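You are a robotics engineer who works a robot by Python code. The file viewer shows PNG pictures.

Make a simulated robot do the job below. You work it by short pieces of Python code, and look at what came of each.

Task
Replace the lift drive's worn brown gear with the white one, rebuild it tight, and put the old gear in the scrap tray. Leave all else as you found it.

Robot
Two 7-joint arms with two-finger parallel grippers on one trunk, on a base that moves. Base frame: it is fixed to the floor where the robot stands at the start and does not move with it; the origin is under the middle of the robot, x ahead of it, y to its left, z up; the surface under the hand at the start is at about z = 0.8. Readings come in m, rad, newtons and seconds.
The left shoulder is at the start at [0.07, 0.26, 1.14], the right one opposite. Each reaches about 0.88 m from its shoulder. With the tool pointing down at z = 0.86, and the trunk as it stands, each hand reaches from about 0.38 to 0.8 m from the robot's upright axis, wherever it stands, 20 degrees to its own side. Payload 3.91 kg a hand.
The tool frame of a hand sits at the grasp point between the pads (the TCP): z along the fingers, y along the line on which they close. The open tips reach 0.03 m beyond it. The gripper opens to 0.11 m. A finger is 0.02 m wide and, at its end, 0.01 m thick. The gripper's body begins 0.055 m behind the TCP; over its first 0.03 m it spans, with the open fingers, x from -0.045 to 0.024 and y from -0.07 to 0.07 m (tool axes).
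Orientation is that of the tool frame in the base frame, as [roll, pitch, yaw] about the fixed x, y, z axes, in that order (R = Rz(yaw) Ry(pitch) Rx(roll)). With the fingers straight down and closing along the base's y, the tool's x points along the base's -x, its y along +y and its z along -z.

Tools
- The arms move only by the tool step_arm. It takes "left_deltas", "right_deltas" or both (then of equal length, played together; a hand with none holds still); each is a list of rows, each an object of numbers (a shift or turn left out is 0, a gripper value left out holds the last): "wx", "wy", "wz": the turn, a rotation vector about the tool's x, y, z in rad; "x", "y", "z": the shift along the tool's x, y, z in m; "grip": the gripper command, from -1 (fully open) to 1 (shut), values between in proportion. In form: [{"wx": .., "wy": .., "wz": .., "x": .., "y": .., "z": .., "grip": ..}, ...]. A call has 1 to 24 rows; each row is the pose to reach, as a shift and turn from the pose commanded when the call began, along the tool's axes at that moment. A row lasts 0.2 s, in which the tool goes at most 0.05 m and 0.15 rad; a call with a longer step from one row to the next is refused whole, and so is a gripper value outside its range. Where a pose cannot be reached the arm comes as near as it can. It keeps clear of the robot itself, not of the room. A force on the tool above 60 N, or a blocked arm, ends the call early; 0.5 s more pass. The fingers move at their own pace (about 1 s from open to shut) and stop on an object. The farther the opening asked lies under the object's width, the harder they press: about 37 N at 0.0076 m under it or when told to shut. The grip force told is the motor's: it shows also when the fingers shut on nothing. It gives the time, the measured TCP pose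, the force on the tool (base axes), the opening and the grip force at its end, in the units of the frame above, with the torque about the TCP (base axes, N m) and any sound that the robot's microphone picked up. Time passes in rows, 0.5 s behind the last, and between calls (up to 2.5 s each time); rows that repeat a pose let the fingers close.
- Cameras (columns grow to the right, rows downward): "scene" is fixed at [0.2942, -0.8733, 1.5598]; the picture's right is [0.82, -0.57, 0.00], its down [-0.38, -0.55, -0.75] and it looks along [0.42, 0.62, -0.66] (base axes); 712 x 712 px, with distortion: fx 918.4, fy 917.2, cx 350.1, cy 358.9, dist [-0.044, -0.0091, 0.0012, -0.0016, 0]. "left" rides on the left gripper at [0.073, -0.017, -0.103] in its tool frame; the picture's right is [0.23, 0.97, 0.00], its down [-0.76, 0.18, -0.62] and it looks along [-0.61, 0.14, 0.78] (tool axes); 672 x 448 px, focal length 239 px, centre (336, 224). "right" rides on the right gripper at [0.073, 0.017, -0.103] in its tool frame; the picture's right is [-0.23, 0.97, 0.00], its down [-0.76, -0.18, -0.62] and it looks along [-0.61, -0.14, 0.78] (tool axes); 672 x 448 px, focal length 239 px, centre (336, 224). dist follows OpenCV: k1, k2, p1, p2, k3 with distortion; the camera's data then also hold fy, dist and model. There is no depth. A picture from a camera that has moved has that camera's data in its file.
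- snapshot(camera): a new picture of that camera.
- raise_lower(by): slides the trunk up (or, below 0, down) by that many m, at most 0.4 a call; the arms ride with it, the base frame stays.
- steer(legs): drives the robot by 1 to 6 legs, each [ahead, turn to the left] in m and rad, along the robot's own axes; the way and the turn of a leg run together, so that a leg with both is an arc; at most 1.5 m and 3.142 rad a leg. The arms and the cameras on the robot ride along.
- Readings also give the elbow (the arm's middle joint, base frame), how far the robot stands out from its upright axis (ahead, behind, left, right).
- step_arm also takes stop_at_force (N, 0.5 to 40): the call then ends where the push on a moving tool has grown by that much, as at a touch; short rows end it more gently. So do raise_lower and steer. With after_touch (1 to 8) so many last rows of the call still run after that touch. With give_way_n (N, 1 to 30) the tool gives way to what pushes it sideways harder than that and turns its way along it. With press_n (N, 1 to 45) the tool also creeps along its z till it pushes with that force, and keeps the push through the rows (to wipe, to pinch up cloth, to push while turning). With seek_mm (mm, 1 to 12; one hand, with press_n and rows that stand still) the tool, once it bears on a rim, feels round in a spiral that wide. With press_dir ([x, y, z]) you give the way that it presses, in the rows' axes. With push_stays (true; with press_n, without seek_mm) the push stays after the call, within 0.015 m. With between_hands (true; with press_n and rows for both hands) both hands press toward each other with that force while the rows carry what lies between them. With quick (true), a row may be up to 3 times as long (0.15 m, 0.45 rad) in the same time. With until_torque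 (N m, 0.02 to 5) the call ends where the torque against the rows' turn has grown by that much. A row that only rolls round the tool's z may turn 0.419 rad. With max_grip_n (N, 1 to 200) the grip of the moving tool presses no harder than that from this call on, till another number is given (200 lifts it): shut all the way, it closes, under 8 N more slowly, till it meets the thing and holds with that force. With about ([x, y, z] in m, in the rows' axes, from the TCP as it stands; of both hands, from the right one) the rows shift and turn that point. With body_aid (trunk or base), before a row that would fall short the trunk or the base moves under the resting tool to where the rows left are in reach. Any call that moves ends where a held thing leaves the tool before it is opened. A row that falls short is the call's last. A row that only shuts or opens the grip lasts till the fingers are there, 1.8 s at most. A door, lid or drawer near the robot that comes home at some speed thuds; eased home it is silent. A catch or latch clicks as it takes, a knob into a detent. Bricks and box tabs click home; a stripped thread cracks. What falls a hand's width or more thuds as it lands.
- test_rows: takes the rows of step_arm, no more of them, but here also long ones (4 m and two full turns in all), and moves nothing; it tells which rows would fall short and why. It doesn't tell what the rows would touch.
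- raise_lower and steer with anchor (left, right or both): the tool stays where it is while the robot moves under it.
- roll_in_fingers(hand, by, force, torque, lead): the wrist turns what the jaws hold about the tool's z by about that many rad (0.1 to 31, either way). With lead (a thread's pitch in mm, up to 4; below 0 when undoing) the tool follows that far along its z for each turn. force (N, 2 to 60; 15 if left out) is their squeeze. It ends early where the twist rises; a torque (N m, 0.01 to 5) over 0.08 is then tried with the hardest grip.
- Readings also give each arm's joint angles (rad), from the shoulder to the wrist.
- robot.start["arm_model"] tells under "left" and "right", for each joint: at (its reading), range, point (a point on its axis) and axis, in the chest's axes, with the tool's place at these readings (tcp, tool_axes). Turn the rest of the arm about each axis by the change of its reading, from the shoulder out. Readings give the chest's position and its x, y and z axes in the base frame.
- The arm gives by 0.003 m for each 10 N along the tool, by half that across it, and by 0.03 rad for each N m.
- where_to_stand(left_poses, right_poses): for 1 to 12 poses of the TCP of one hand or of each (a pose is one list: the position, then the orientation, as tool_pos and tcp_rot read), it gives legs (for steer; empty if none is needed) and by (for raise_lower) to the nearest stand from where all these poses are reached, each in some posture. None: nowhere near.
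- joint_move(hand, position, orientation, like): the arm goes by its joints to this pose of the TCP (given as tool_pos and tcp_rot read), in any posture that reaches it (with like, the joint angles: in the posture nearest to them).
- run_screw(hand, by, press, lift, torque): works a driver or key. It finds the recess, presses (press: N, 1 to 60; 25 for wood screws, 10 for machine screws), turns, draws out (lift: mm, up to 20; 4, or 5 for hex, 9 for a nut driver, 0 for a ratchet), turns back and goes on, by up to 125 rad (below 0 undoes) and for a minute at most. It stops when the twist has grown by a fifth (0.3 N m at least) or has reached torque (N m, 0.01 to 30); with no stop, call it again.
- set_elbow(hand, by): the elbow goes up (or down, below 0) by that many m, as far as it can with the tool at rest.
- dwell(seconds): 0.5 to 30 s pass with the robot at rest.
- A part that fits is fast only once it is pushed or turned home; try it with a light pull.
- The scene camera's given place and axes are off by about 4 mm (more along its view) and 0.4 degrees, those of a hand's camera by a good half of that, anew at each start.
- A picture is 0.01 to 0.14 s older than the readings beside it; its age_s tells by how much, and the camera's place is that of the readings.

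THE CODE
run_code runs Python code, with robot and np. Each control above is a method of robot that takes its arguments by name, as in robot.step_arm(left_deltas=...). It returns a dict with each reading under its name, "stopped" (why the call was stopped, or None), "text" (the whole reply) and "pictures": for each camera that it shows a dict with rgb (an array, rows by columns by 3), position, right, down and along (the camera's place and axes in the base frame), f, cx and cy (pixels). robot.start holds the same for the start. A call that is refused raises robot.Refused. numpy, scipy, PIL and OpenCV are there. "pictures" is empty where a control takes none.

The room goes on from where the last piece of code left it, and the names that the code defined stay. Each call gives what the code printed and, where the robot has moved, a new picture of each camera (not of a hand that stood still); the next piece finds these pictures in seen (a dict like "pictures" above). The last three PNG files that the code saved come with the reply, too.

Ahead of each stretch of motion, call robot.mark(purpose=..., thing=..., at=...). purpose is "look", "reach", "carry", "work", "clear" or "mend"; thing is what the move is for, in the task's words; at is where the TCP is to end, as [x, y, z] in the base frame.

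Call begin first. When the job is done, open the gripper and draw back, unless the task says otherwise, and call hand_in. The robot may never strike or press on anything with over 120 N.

Request:
begin()

```text
The code runs in /workdir/runs/start0.
time_s: 0.0
left_tool_pos: [0.315, -0.0225, 1.071]
left_tcp_rot: [3.141, 0.001, 3.141]
left_contact_force: [-1.1, -0.3, 0.2]
left_moment: [0.01, 0.03, -0.01]
left_grip_width: 0.1098
left_finger_force: 0.0
left_joint angles: [2.173, -0.038, -1.438, 2.086, -1.328, 0.565, -2.475]
left_elbow: [0.3814, 0.2138, 1.3572]
right_tool_pos: [0.3571, -0.5233, 0.9937]
right_tcp_rot: [-3.14, -0.001, -3.141]
right_contact_force: [0.2, -0.1, 0.2]
right_moment: [0.02, 0.01, 0.01]
right_grip_width: 0.11
right_finger_force: 0.1
right_joint angles: [-0.159, 2.171, -0.024, 2.11, -1.073, 0.398, 2.253]
right_elbow: [0.1372, -0.5703, 1.3452]
trunk travel left (down, up): [-0.65, 0.29]
robot x, y, heading: [0.0013, 0.0017, 0.0]
stands out: [0.462, 0.284, 0.323, 0.655]
chest position: [-0.0004, -0.0005, 1.14]
chest axes: [[1.0, 0.0, -0.0001], [0.0, 1.0, 0.0003], [0.0001, -0.0003, 1.0]]
at 0 s; pictures: scene, right, left
```

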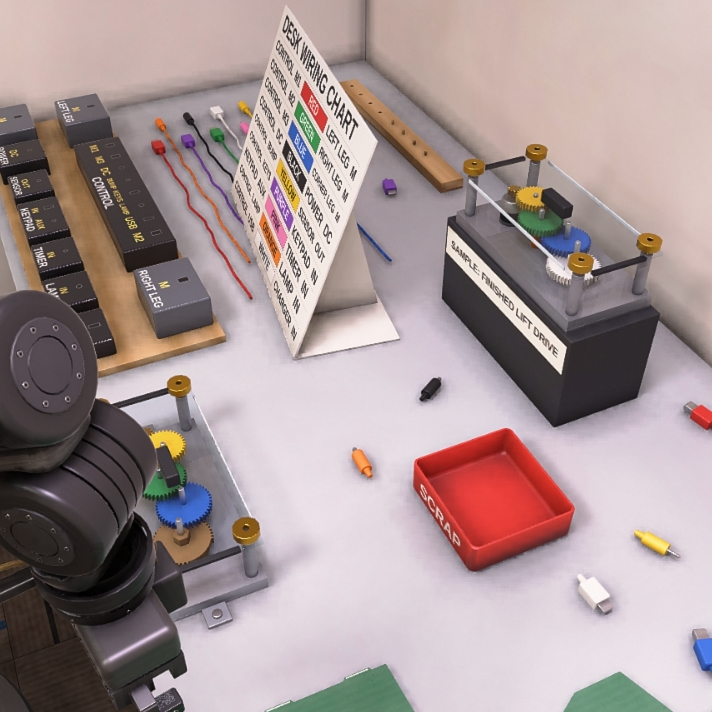

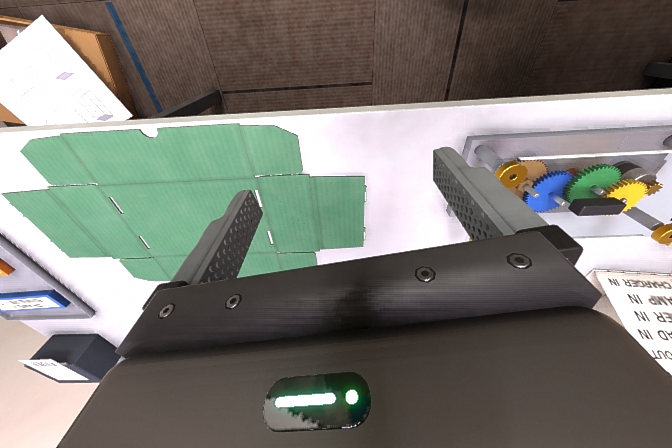

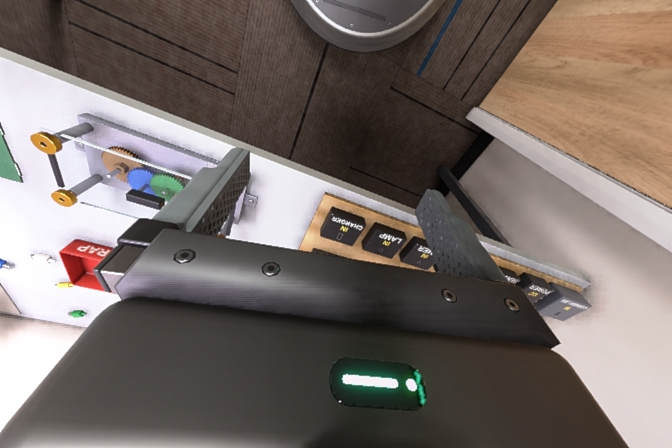

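```python
from PIL import Image
import cv2, json
st=robot.start
print(st.keys())
for k,v in st.items():
    if k not in('pictures',): print(k, v if k!='text' else '')
P=st['pictures']
for c in P:
    print(c,{k:v for k,v in P[c].items() if k!='rgb'})
def crop(rgb,box,s,name):
    im=Image.fromarray(rgb).crop(box); im=im.resize((im.width*s,im.height*s),Image.BICUBIC); im.save(name)
crop(P['scene']['rgb'],(420,120,690,440),4,'a.png')
crop(P['scene']['rgb'],(80,360,300,640),4,'b.png')
crop(P['right']['rgb'],(430,100,672,280),5,'c.png')
```

```text
dict_keys(['stopped', 'text', 'time_s', 'left_tool_pos', 'left_tcp_rot', 'left_contact_force', 'left_moment', 'left_grip_width', 'left_finger_force', 'left_joint angles', 'left_elbow', 'right_tool_pos', 'right_tcp_rot', 'right_contact_force', 'right_moment', 'right_grip_width', 'right_finger_force', 'right_joint angles', 'right_elbow', 'trunk travel left (down, up)', 'robot x, y, heading', 'stands out', 'chest position', 'chest axes', 'pictures', 'arm_model'])
stopped None
text 
time_s 0.0
left_tool_pos [0.315, -0.0225, 1.071]
left_tcp_rot [3.141, 0.001, 3.141]
left_contact_force [-1.1, -0.3, 0.2]
left_moment [0.01, 0.03, -0.01]
left_grip_width 0.1098
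left_finger_force 0.0
left_joint angles [2.173, -0.038, -1.438, 2.086, -1.328, 0.565, -2.475]
left_elbow [0.3814, 0.2138, 1.3572]
right_tool_pos [0.3571, -0.5233, 0.9937]
right_tcp_rot [-3.14, -0.001, -3.141]
right_contact_force [0.2, -0.1, 0.2]
right_moment [0.02, 0.01, 0.01]
right_grip_width 0.11
right_finger_force 0.1
right_joint angles [-0.159, 2.171, -0.024, 2.11, -1.073, 0.398, 2.253]
right_elbow [0.1372, -0.5703, 1.3452]
trunk travel left (down, up) [-0.65, 0.29]
robot x, y, heading [0.0013, 0.0017, 0.0]
stands out [0.462, 0.284, 0.323, 0.655]
chest position [-0.0004, -0.0005, 1.14]
chest axes [[1.0, 0.0, -0.0001], [0.0, 1.0, 0.0003], [0.0001, -0.0003, 1.0]]
arm_model {'left': {'at': [2.17311, -0.03857, -1.4385, 2.08654, -1.3275, 0.56496, -2.47453], 'range': [[-1.15192, 2.96706], [-0.40143, 2.56563], [-2.56563, 2.56563], [0.03491, 2.51327], [-1.46608, 1.46608], [-2.00713, 2.00713], [-3.00197, 3.00197]], 'point': [[0.0699, 0.1881, 0.0], [0.0699, 0.2604, 0.0], [0.1633, 0.2561, 0.0643], [0.3781, 0.2152, 0.217], [0.283, 0.0034, 0.1864], [0.3157, -0.0223, 0.1209], [0.3157, -0.0223, 0.0659]], 'axis': [[0.0, -1.0, 0.0003], [-0.5666, 0.0002, 0.824], [-0.8234, 0.0385, -0.5662], [0.5575, -0.132, -0.8196], [-0.6639, 0.522, -0.5356], [0.6181, 0.7861, -0.0001], [-0.0002, 0.0002, 1.0]], 'slides': [False, False, False, False, False, False, False], 'tcp': [0.3157, -0.0223, -0.0691], 'tool_axes': [[-1.0, -0.0006, -0.0002], [-0.0006, 1.0, -0.0002], [0.0002, -0.0002, -1.0]]}, 'right': {'at': [-0.15917, 2.17154, -0.02443, 2.10958, -1.07373, 0.39811, 2.25392], 'range': [[-1.15192, 2.96706], [-0.40143, 2.56563], [-2.56563, 2.56563], [0.03491, 2.51327], [-1.46608, 1.46608], [-2.00713, 2.00713], [-3.00197, 3.00197]], 'point': [[0.0699, -0.1875, 0.0001], [0.0699, -0.2599, 0.0001], [0.08,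 -0.3535, 0.0635], [0.1342, -0.5724, 0.2059], [0.3376, -0.4991, 0.1159], [0.3566, -0.5224, 0.0445], [0.3566, -0.5224, -0.0105]], 'axis': [[0.0, -1.0, 0.0003], [-0.9874, 0.0, 0.1584], [0.0895, -0.8248, 0.5583], [0.1547, 0.5653, 0.8102], [0.5816, -0.715, 0.3878], [0.7757, 0.631, 0.0], [0.0002, -0.0001, -1.0]], 'slides': [False, False, False, False, False, False, False], 'tcp': [0.3566, -0.5225, -0.1455], 'tool_axes': [[-1.0, 0.0002, -0.0002], [0.0002, 1.0, -0.0001], [0.0002, -0.0001, -1.0]]}}
scene {'position': array([ 0.2942, -0.8733,  1.5598]), 'right': array([ 0.8231, -0.5679,  0.    ]), 'down': array([-0.377 , -0.5464, -0.7479]), 'along': array([ 0.4247,  0.6156, -0.6638]), 'f': 918.4, 'cx': 350.1, 'cy': 358.9, 'fy': 917.2, 'dist': array([-0.044 , -0.0091,  0.0012, -0.0016,  0.    ]), 'model': 'radial', 'age_s': 0.048}
right {'position': array([ 0.2842, -0.5059,  1.0971]), 'right': array([ 2.273e-01,  9.738e-01, -6.000e-04]), 'down': array([ 0.7621, -0.1776,  0.6226]), 'along': array([ 0.6061, -0.142 , -0.7826]), 'f': 239.4, 'cx': 336.0, 'cy': 224.0, 'age_s': 0.045}
left {'position': array([ 0.2434, -0.0401,  1.1723]), 'right': array([-0.2301,  0.9732,  0.0014]), 'down': array([0.7609, 0.1791, 0.6236]), 'along': array([ 0.6067,  0.1446, -0.7817]), 'f': 239.4, 'cx': 336.0, 'cy': 224.0, 'age_s': 0.021}
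at 0 s; pictures: a.png, b.png, c.png
```

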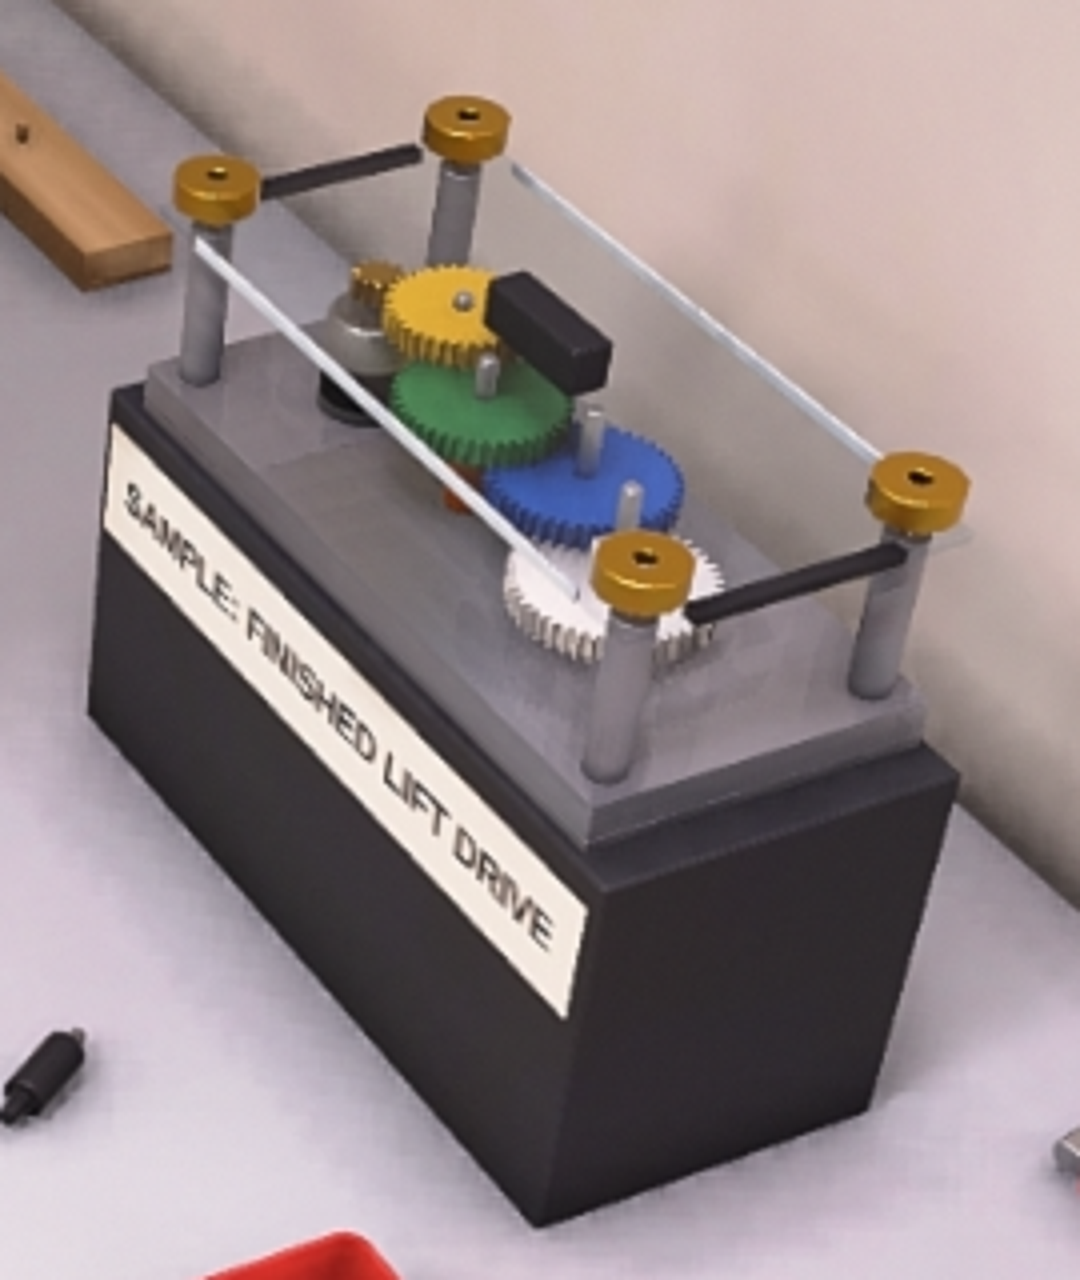

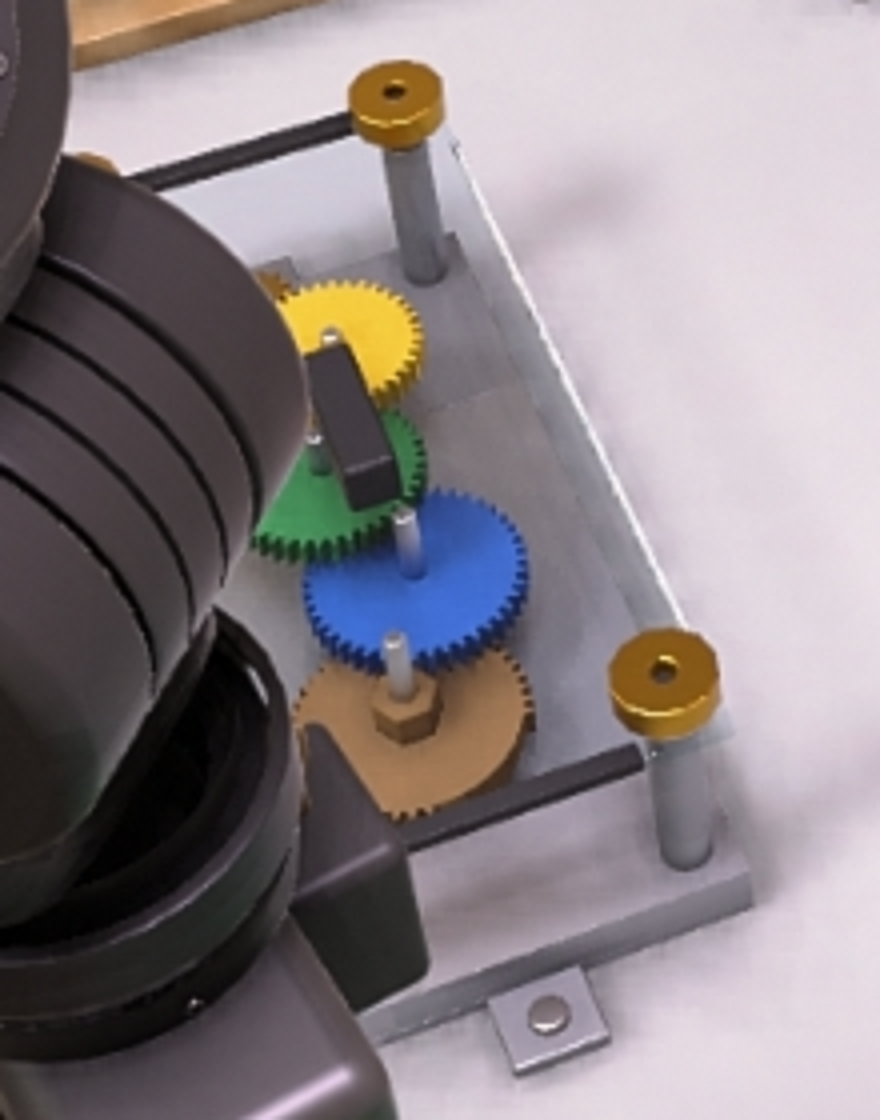

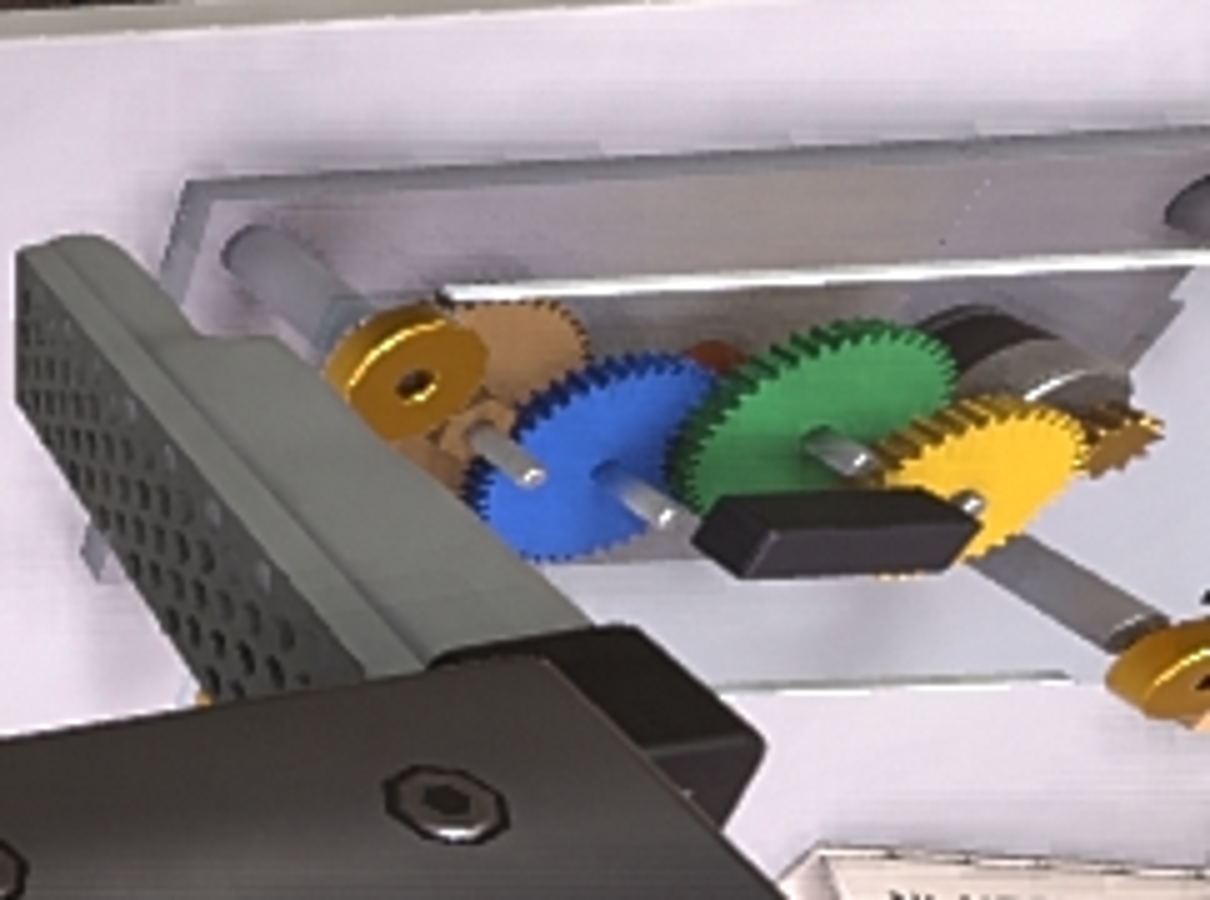

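```python
crop(P['right']['rgb'],(0,200,200,420),5,'a.png')
crop(P['left']['rgb'],(0,90,280,340),5,'b.png')
crop(P['left']['rgb'],(280,150,620,350),4,'c.png')
```

```text
at 0 s; pictures: a.png, b.png, c.png
```

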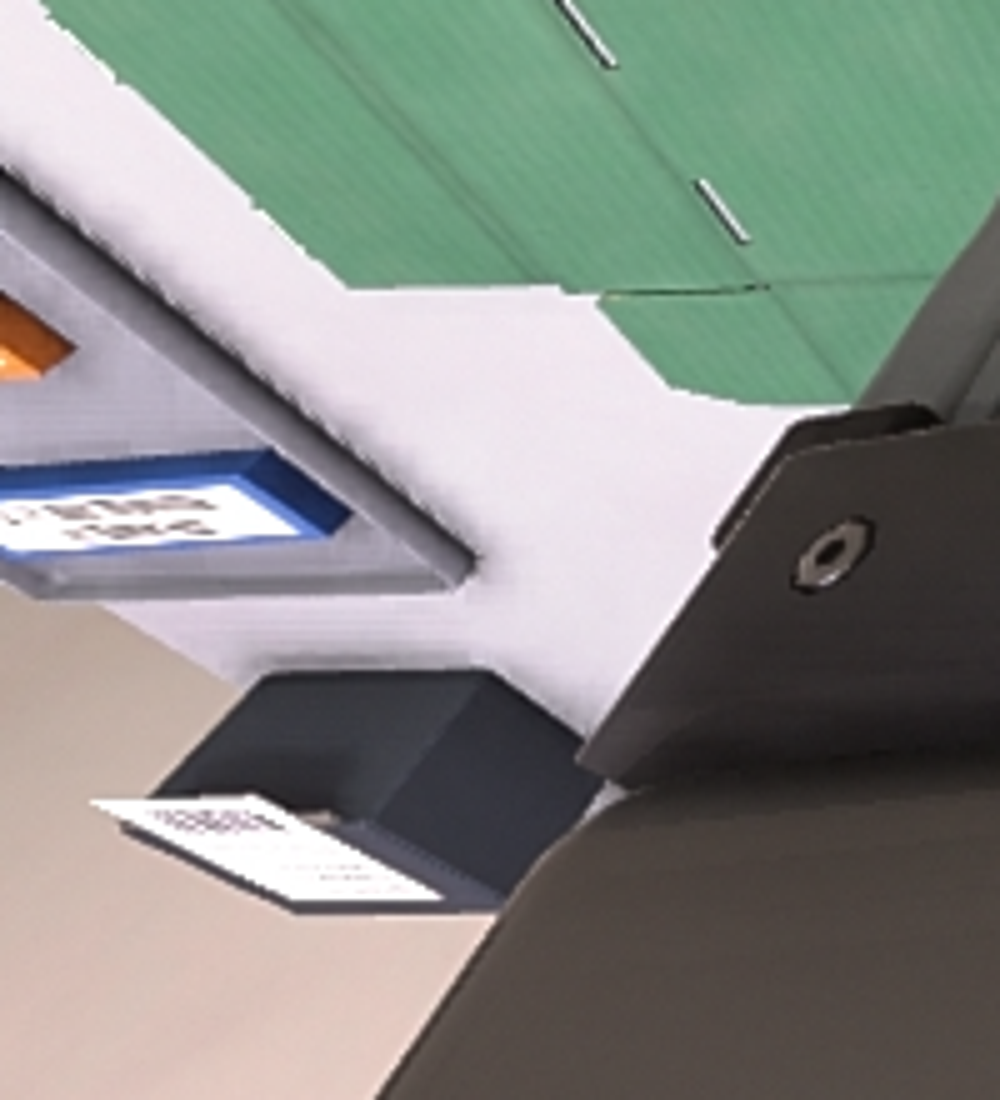

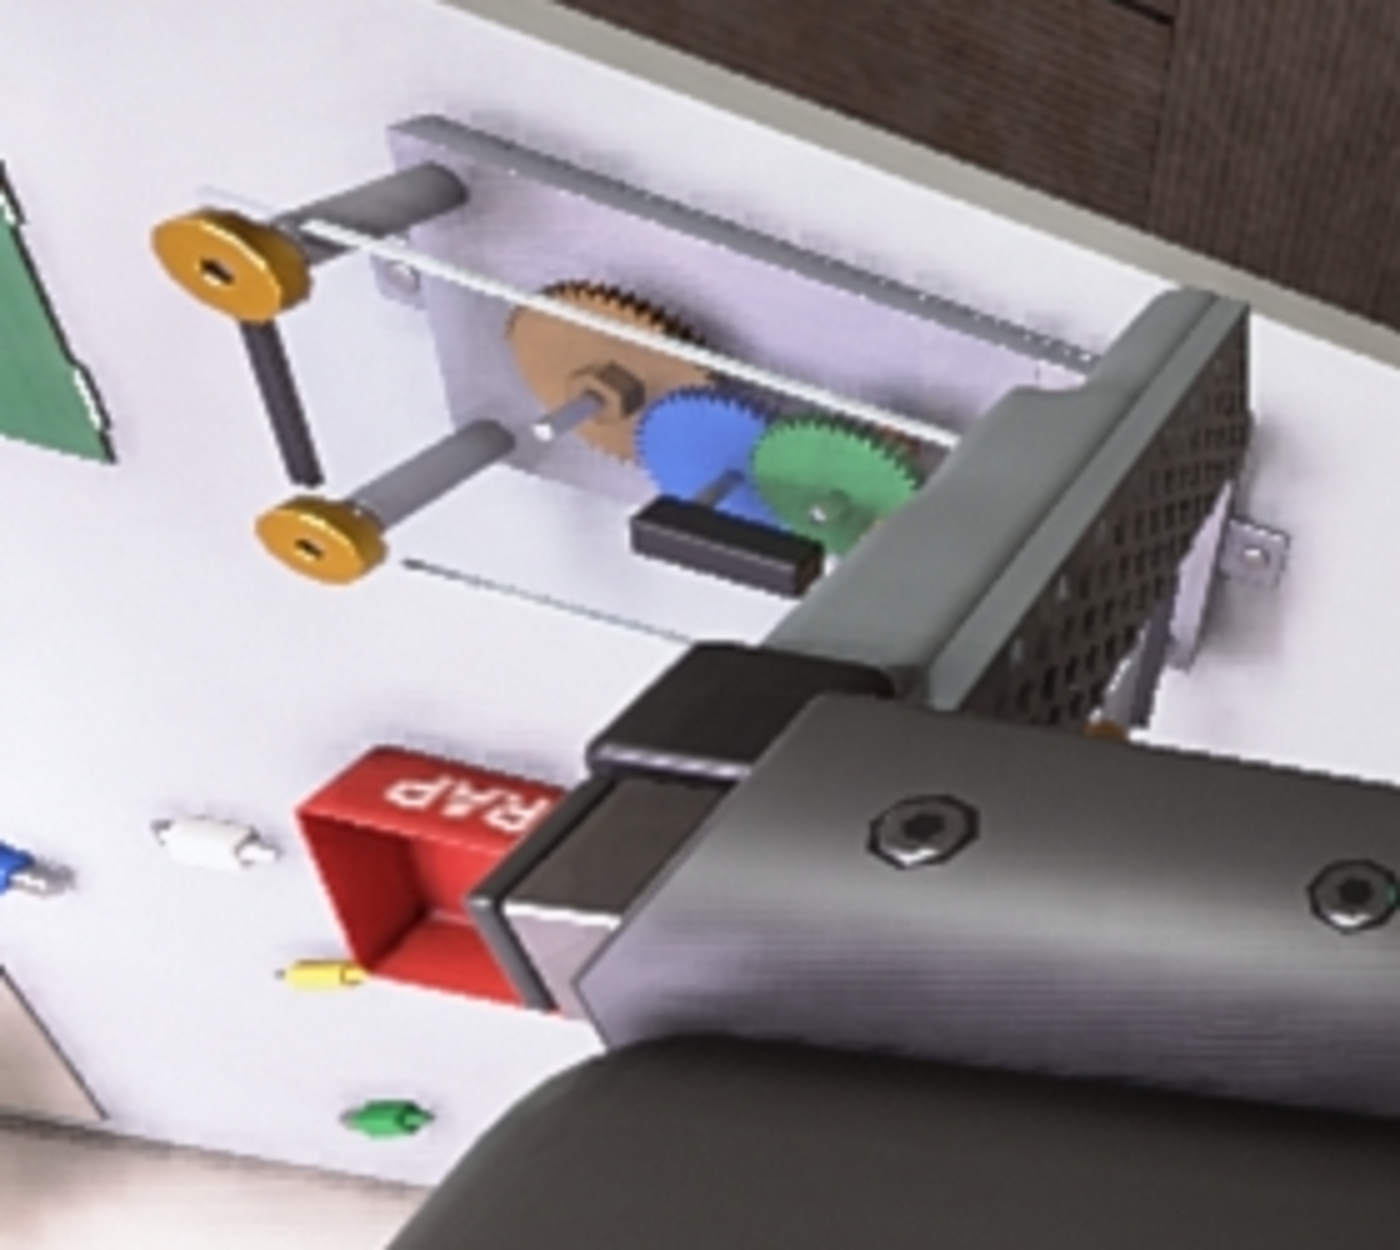

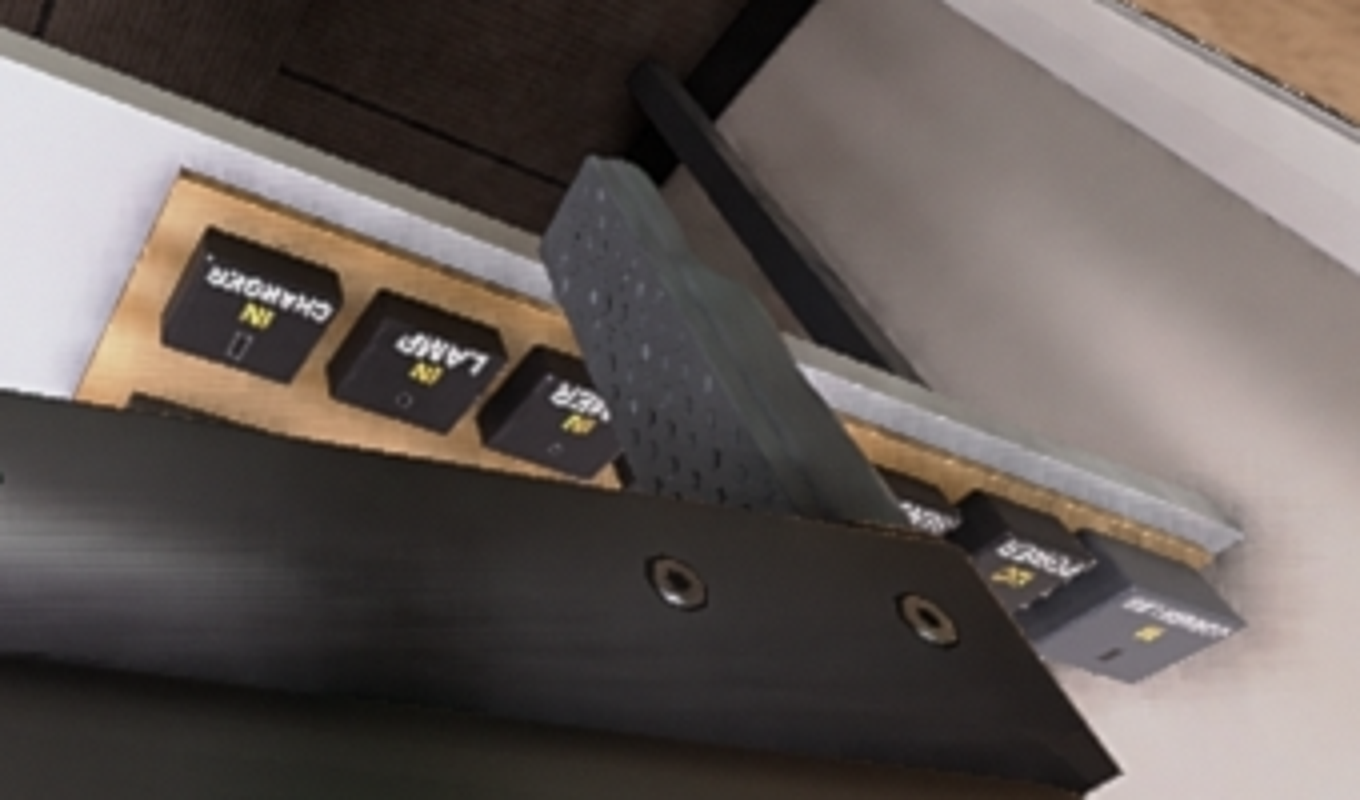

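```python
from scipy.spatial.transform import Rotation as Rot
np.set_printoptions(precision=4,suppress=True,linewidth=150)
def ray(c,u,v):
    fy=c.get('fy',c['f'])
    if 'dist' in c and c['dist'] is not None:
        K=np.array([[c['f'],0,c['cx']],[0,fy,c['cy']],[0,0,1.]])
        x,y=cv2.undistortPoints(np.array([[[u,v]]],float),K,np.array(c['dist'],float))[0,0]
    else:
        x,y=(u-c['cx'])/c['f'],(v-c['cy'])/fy
    d=np.array(c['right'])*x+np.array(c['down'])*y+np.array(c['along'])
    return np.array(c['position'],float),d/np.linalg.norm(d)
def onz(c,u,v,z):
    o,d=ray(c,u,v); return o+d*(z-o[2])/d[2]
def proj(c,p):
    p=np.atleast_2d(np.array(p,float))-c['position']
    X=np.stack([p@c['right'],p@c['down'],p@c['along']],1)
    x=X[:,0]/X[:,2];y=X[:,1]/X[:,2]
    if 'dist' in c and c['dist'] is not None:
        k1,k2,p1,p2,k3=c['dist']; r=x*x+y*y
        g=1+k1*r+k2*r*r+k3*r**3
        x,y=x*g+2*p1*x*y+p2*(r+2*x*x), y*g+p1*(r+2*y*y)+2*p2*x*y
    out=np.stack([x*c['f']+c['cx'],y*c.get('fy',c['f'])+c['cy']],1)
    return out[0] if len(out)==1 else out
def tri(obs):
    A=np.zeros((3,3));b=np.zeros(3);R=[]
    for c,u,v in obs:
        o,d=ray(c,u,v);M=np.eye(3)-np.outer(d,d);A+=M;b+=M@o;R.append((o,M))
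    p=np.linalg.solve(A,b)
    return p,np.array([np.linalg.norm(M@(p-o)) for o,M in R])
S,L,R_=P['scene'],P['left'],P['right']
def sc(x,y,x0,y0,s): return (x0+(x+.5)/s-.5,y0+(y+.5)/s-.5)
print('nut far right',tri([(S,*sc(664,670,80,360,4)),(L,*sc(309,548,0,90,5))]))
print('nut near right',tri([(R_,*sc(416,384,430,100,5)),(L,*sc(215,270,0,90,5))]))
print('brown shaft',tri([(S,*sc(394,638,80,360,4)),(L,*sc(541,430,0,90,5)),(R_,*sc(533,475,430,100,5))]))
print('blue shaft',tri([(S,*sc(404,515,80,360,4)),(R_,*sc(666,516,430,100,5))]))
print('green shaft',tri([(S,*sc(314,437,80,360,4)),(L,*sc(822,511,0,90,5)),(R_,*sc(857,462,430,100,5))]))
print('yellow shaft',tri([(S,*sc(331,335,80,360,4)),(R_,*sc(970,503,430,100,5))]))
print('tab screw',tri([(S,*sc(548,1014,80,360,4)),(L,*sc(403,277,0,90,5))]))
print('white plug',tri([(S,594,593),(L,*sc(210,840,0,90,5))]))
for n,(u,v) in dict(tray=(495,510),strip1=(352,85),strip2=(452,187),chartl=(297,357),chartr=(400,338),sample=(556,425),board=(227,342),orange=(362,462),black=(431,389),purple=(390,186),corner=(365,62),cardb=(386,664)).items():
    print(n,onz(S,u,v,0.8))
crop(P['scene']['rgb'],(300,40,500,300),5,'a.png')
crop(P['scene']['rgb'],(0,60,300,400),4,'b.png')
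```

```text
nut far right (array([ 0.5163, -0.3813,  0.8801]), array([0., 0.]))
nut near right (array([ 0.4287, -0.3626,  0.8842]), array([0.0013, 0.0013]))
brown shaft (array([ 0.4738, -0.32  ,  0.8622]), array([0.0026, 0.001 , 0.003 ]))
blue shaft (array([ 0.4926, -0.2883,  0.8642]), array([0.0027, 0.0027]))
green shaft (array([ 0.4866, -0.2492,  0.8607]), array([0.0027, 0.0019, 0.0037]))
yellow shaft (array([ 0.5035, -0.224 ,  0.8657]), array([0.003, 0.003]))
tab screw (array([ 0.4685, -0.3978,  0.8016]), array([0.0003, 0.0003]))
white plug (array([ 0.7772, -0.588 ,  0.8018]), array([0.0021, 0.0021]))
tray [ 0.7697 -0.453   0.8   ]
strip1 [1.2276 0.4729 0.8   ]
strip2 [1.147  0.0781 0.8   ]
chartl [ 0.7278 -0.1281  0.8   ]
chartr [ 0.8558 -0.1717  0.8   ]
sample [ 0.9109 -0.3987  0.8   ]
board [ 0.6698 -0.0529  0.8   ]
orange [ 0.6935 -0.3178  0.8   ]
black [ 0.8294 -0.2689  0.8   ]
purple [1.0676 0.1361 0.8   ]
corner [1.3086 0.5445 0.8   ]
cardb [ 0.5697 -0.5317  0.8   ]
at 0 s; pictures: a.png, b.png
```

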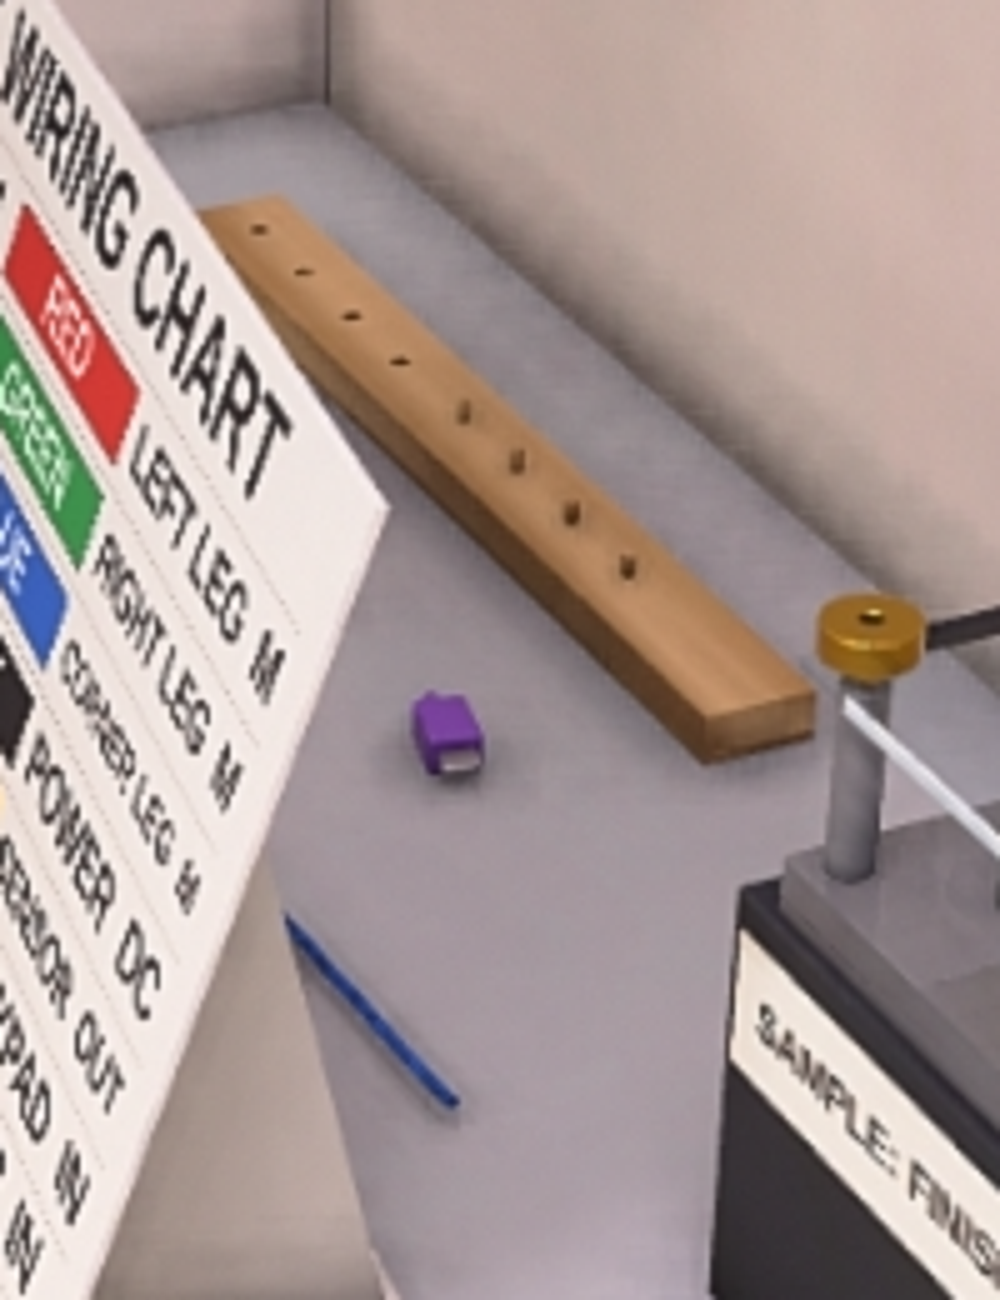

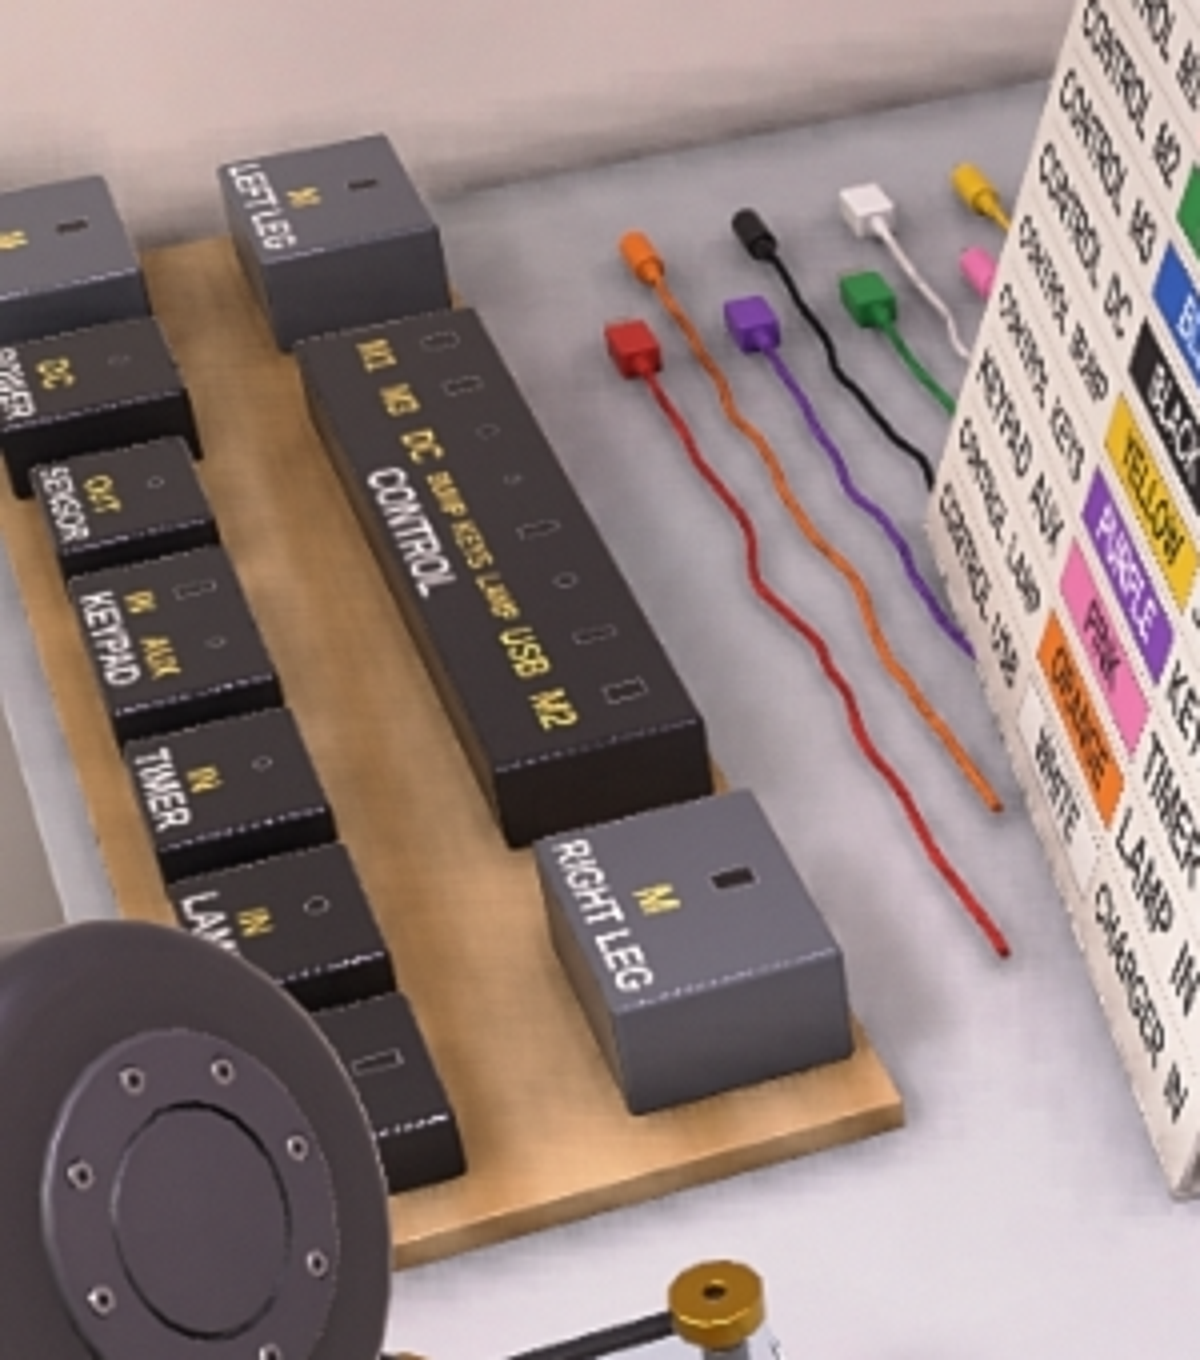

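```python
def topmap(c,z,x0,x1,y0,y1,res):
    xs=np.arange(x1,x0,-res);ys=np.arange(y1,y0,-res)
    X,Y=np.meshgrid(xs,ys,indexing='ij')
    pts=np.stack([X.ravel(),Y.ravel(),np.full(X.size,z)],1)
    uv=proj(c,pts).astype(np.float32)
    bad=((pts-c['position'])@c['along'])<0.02
    uv[bad]=-100
    im=cv2.remap(c['rgb'],uv[:,0].reshape(X.shape),uv[:,1].reshape(X.shape),cv2.INTER_CUBIC)
    return im
def grid(im,x0,x1,y0,y1,res,step=0.1):
    im=im.copy()
    for x in np.arange(np.ceil(x0/step)*step,x1,step):
        r=int(round((x1-x)/res)); cv2.line(im,(0,r),(8,r),(255,0,255),1); cv2.putText(im,'%.2f'%x,(10,r+4),0,0.4,(255,0,255),1)
        for y in np.arange(np.ceil(y0/step)*step,y1,step):
            cv2.drawMarker(im,(int(round((y1-y)/res)),r),(255,0,255),cv2.MARKER_CROSS,6,1)
    for y in np.arange(np.ceil(y0/step)*step,y1,step):
        cv2.putText(im,'%.2f'%y,(int(round((y1-y)/res))-15,12),0,0.4,(255,0,255),1)
    return im
bx=(0.3,1.4,-1.4,0.6,0.0015)
for c,n in ((S,'a'),(L,'b'),(R_,'c')):
    Image.fromarray(grid(topmap(c,0.8,*bx),*bx)).save(n+'.png')
```

```text
at 0 s; pictures: a.png, b.png, c.png
```

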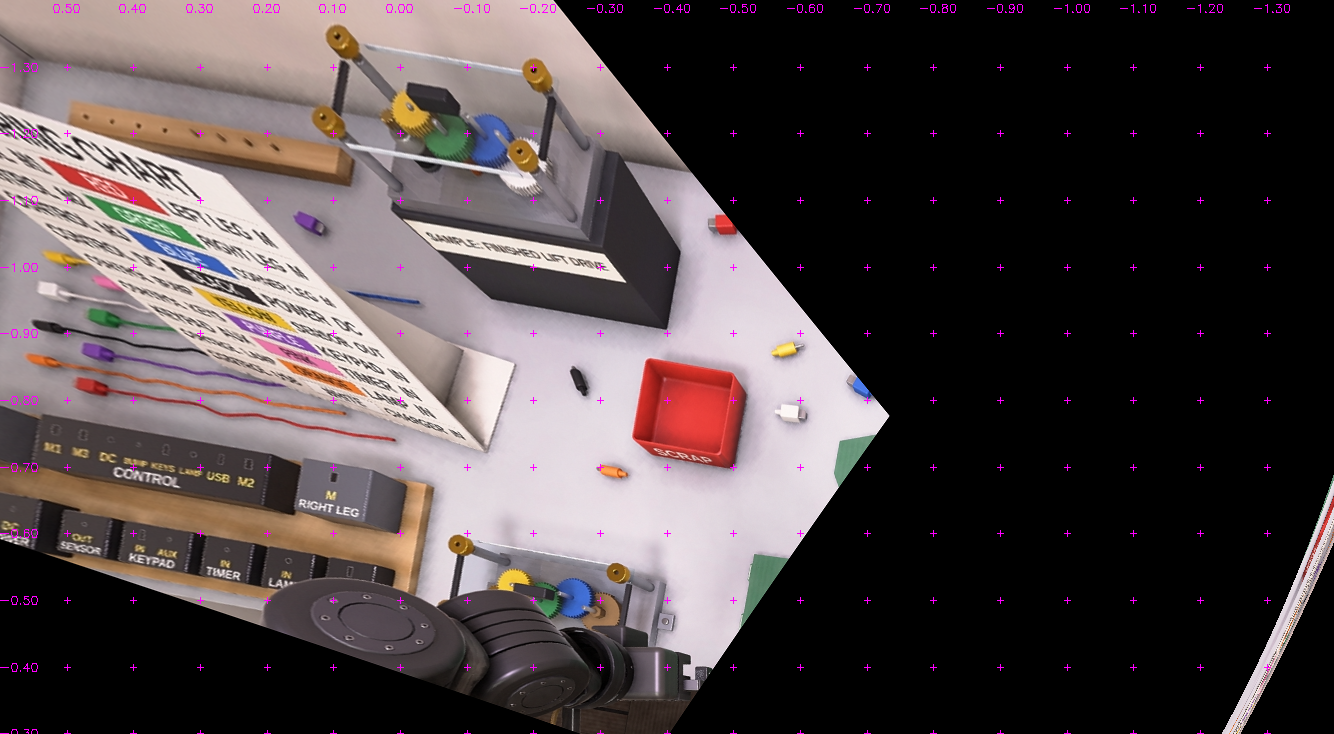

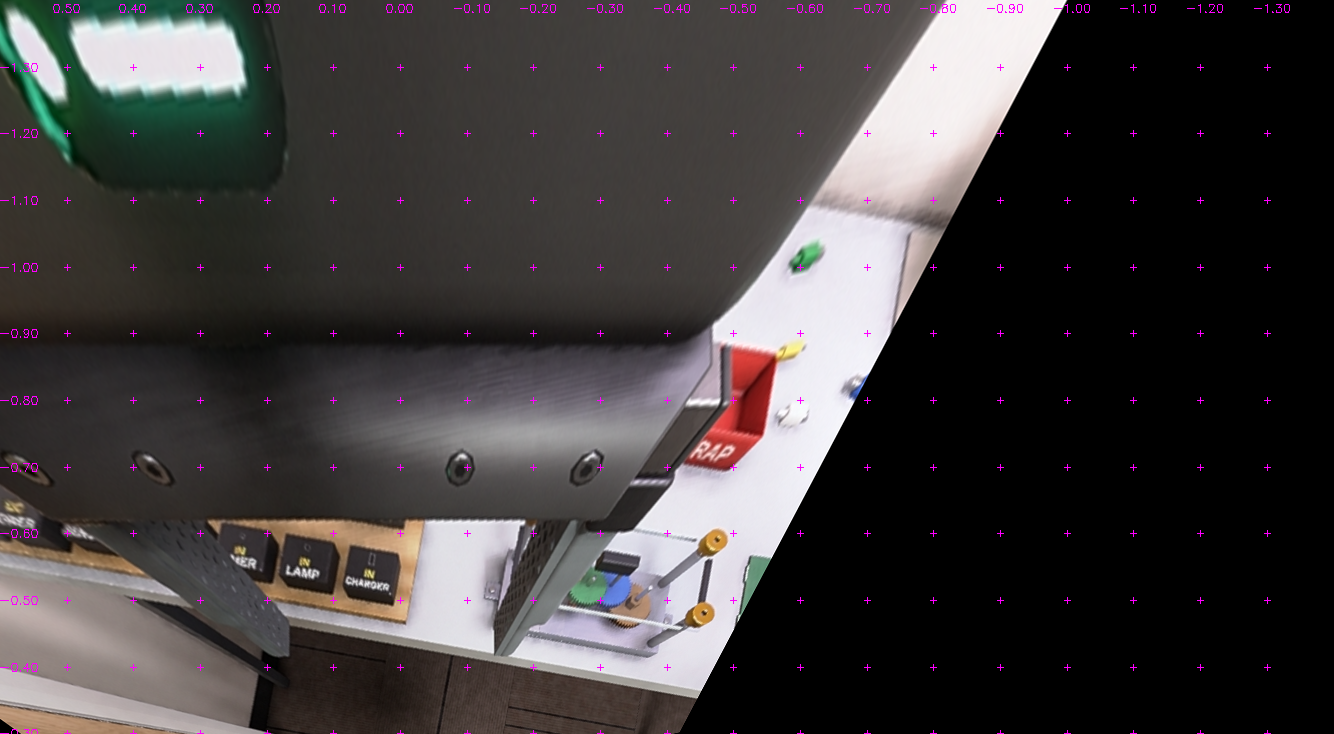

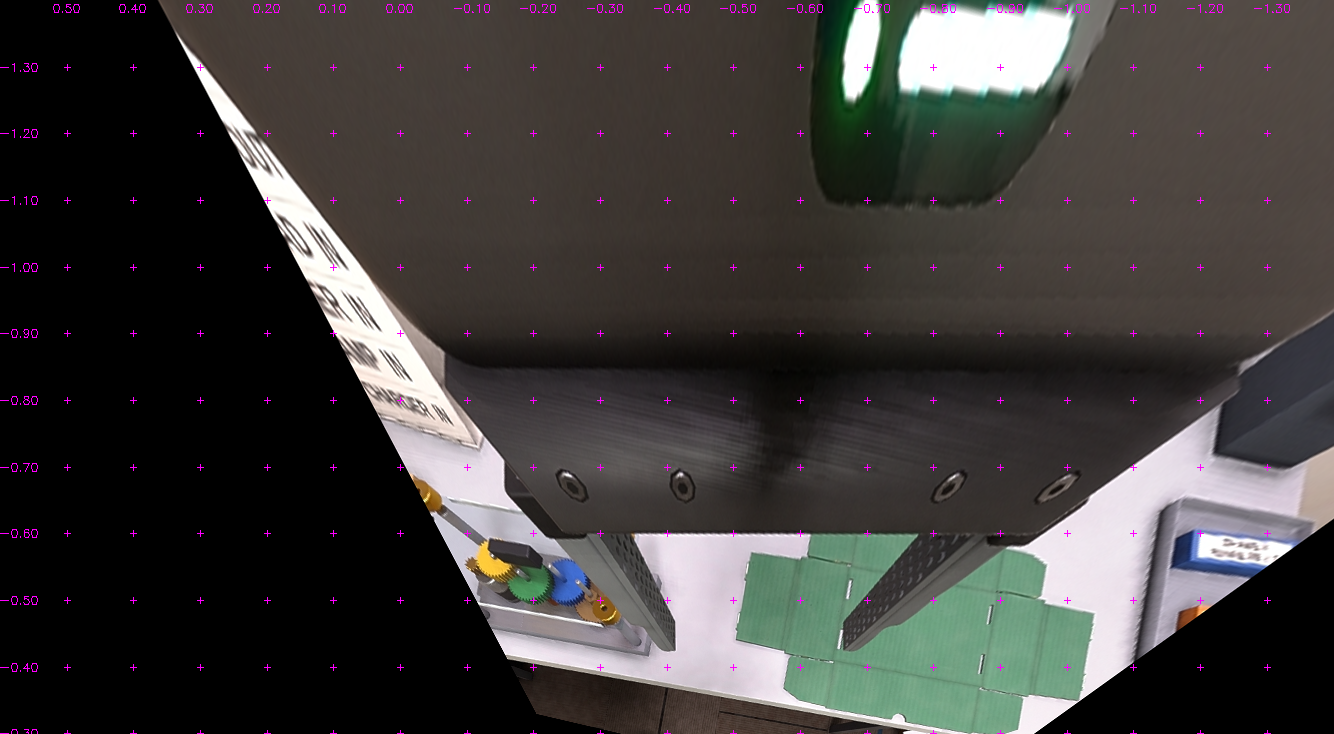

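```python
def enh(rgb,lo,hi): return np.clip((rgb.astype(float)-lo)/(hi-lo)*255,0,255).astype(np.uint8)
crop(enh(S['rgb'],110,240),(0,300,712,712),2,'a.png')
crop(R_['rgb'],(0,0,672,300),2,'b.png')
crop(L['rgb'],(0,0,672,448),2,'c.png')
```

```text
at 0 s; pictures: a.png, b.png, c.png
```

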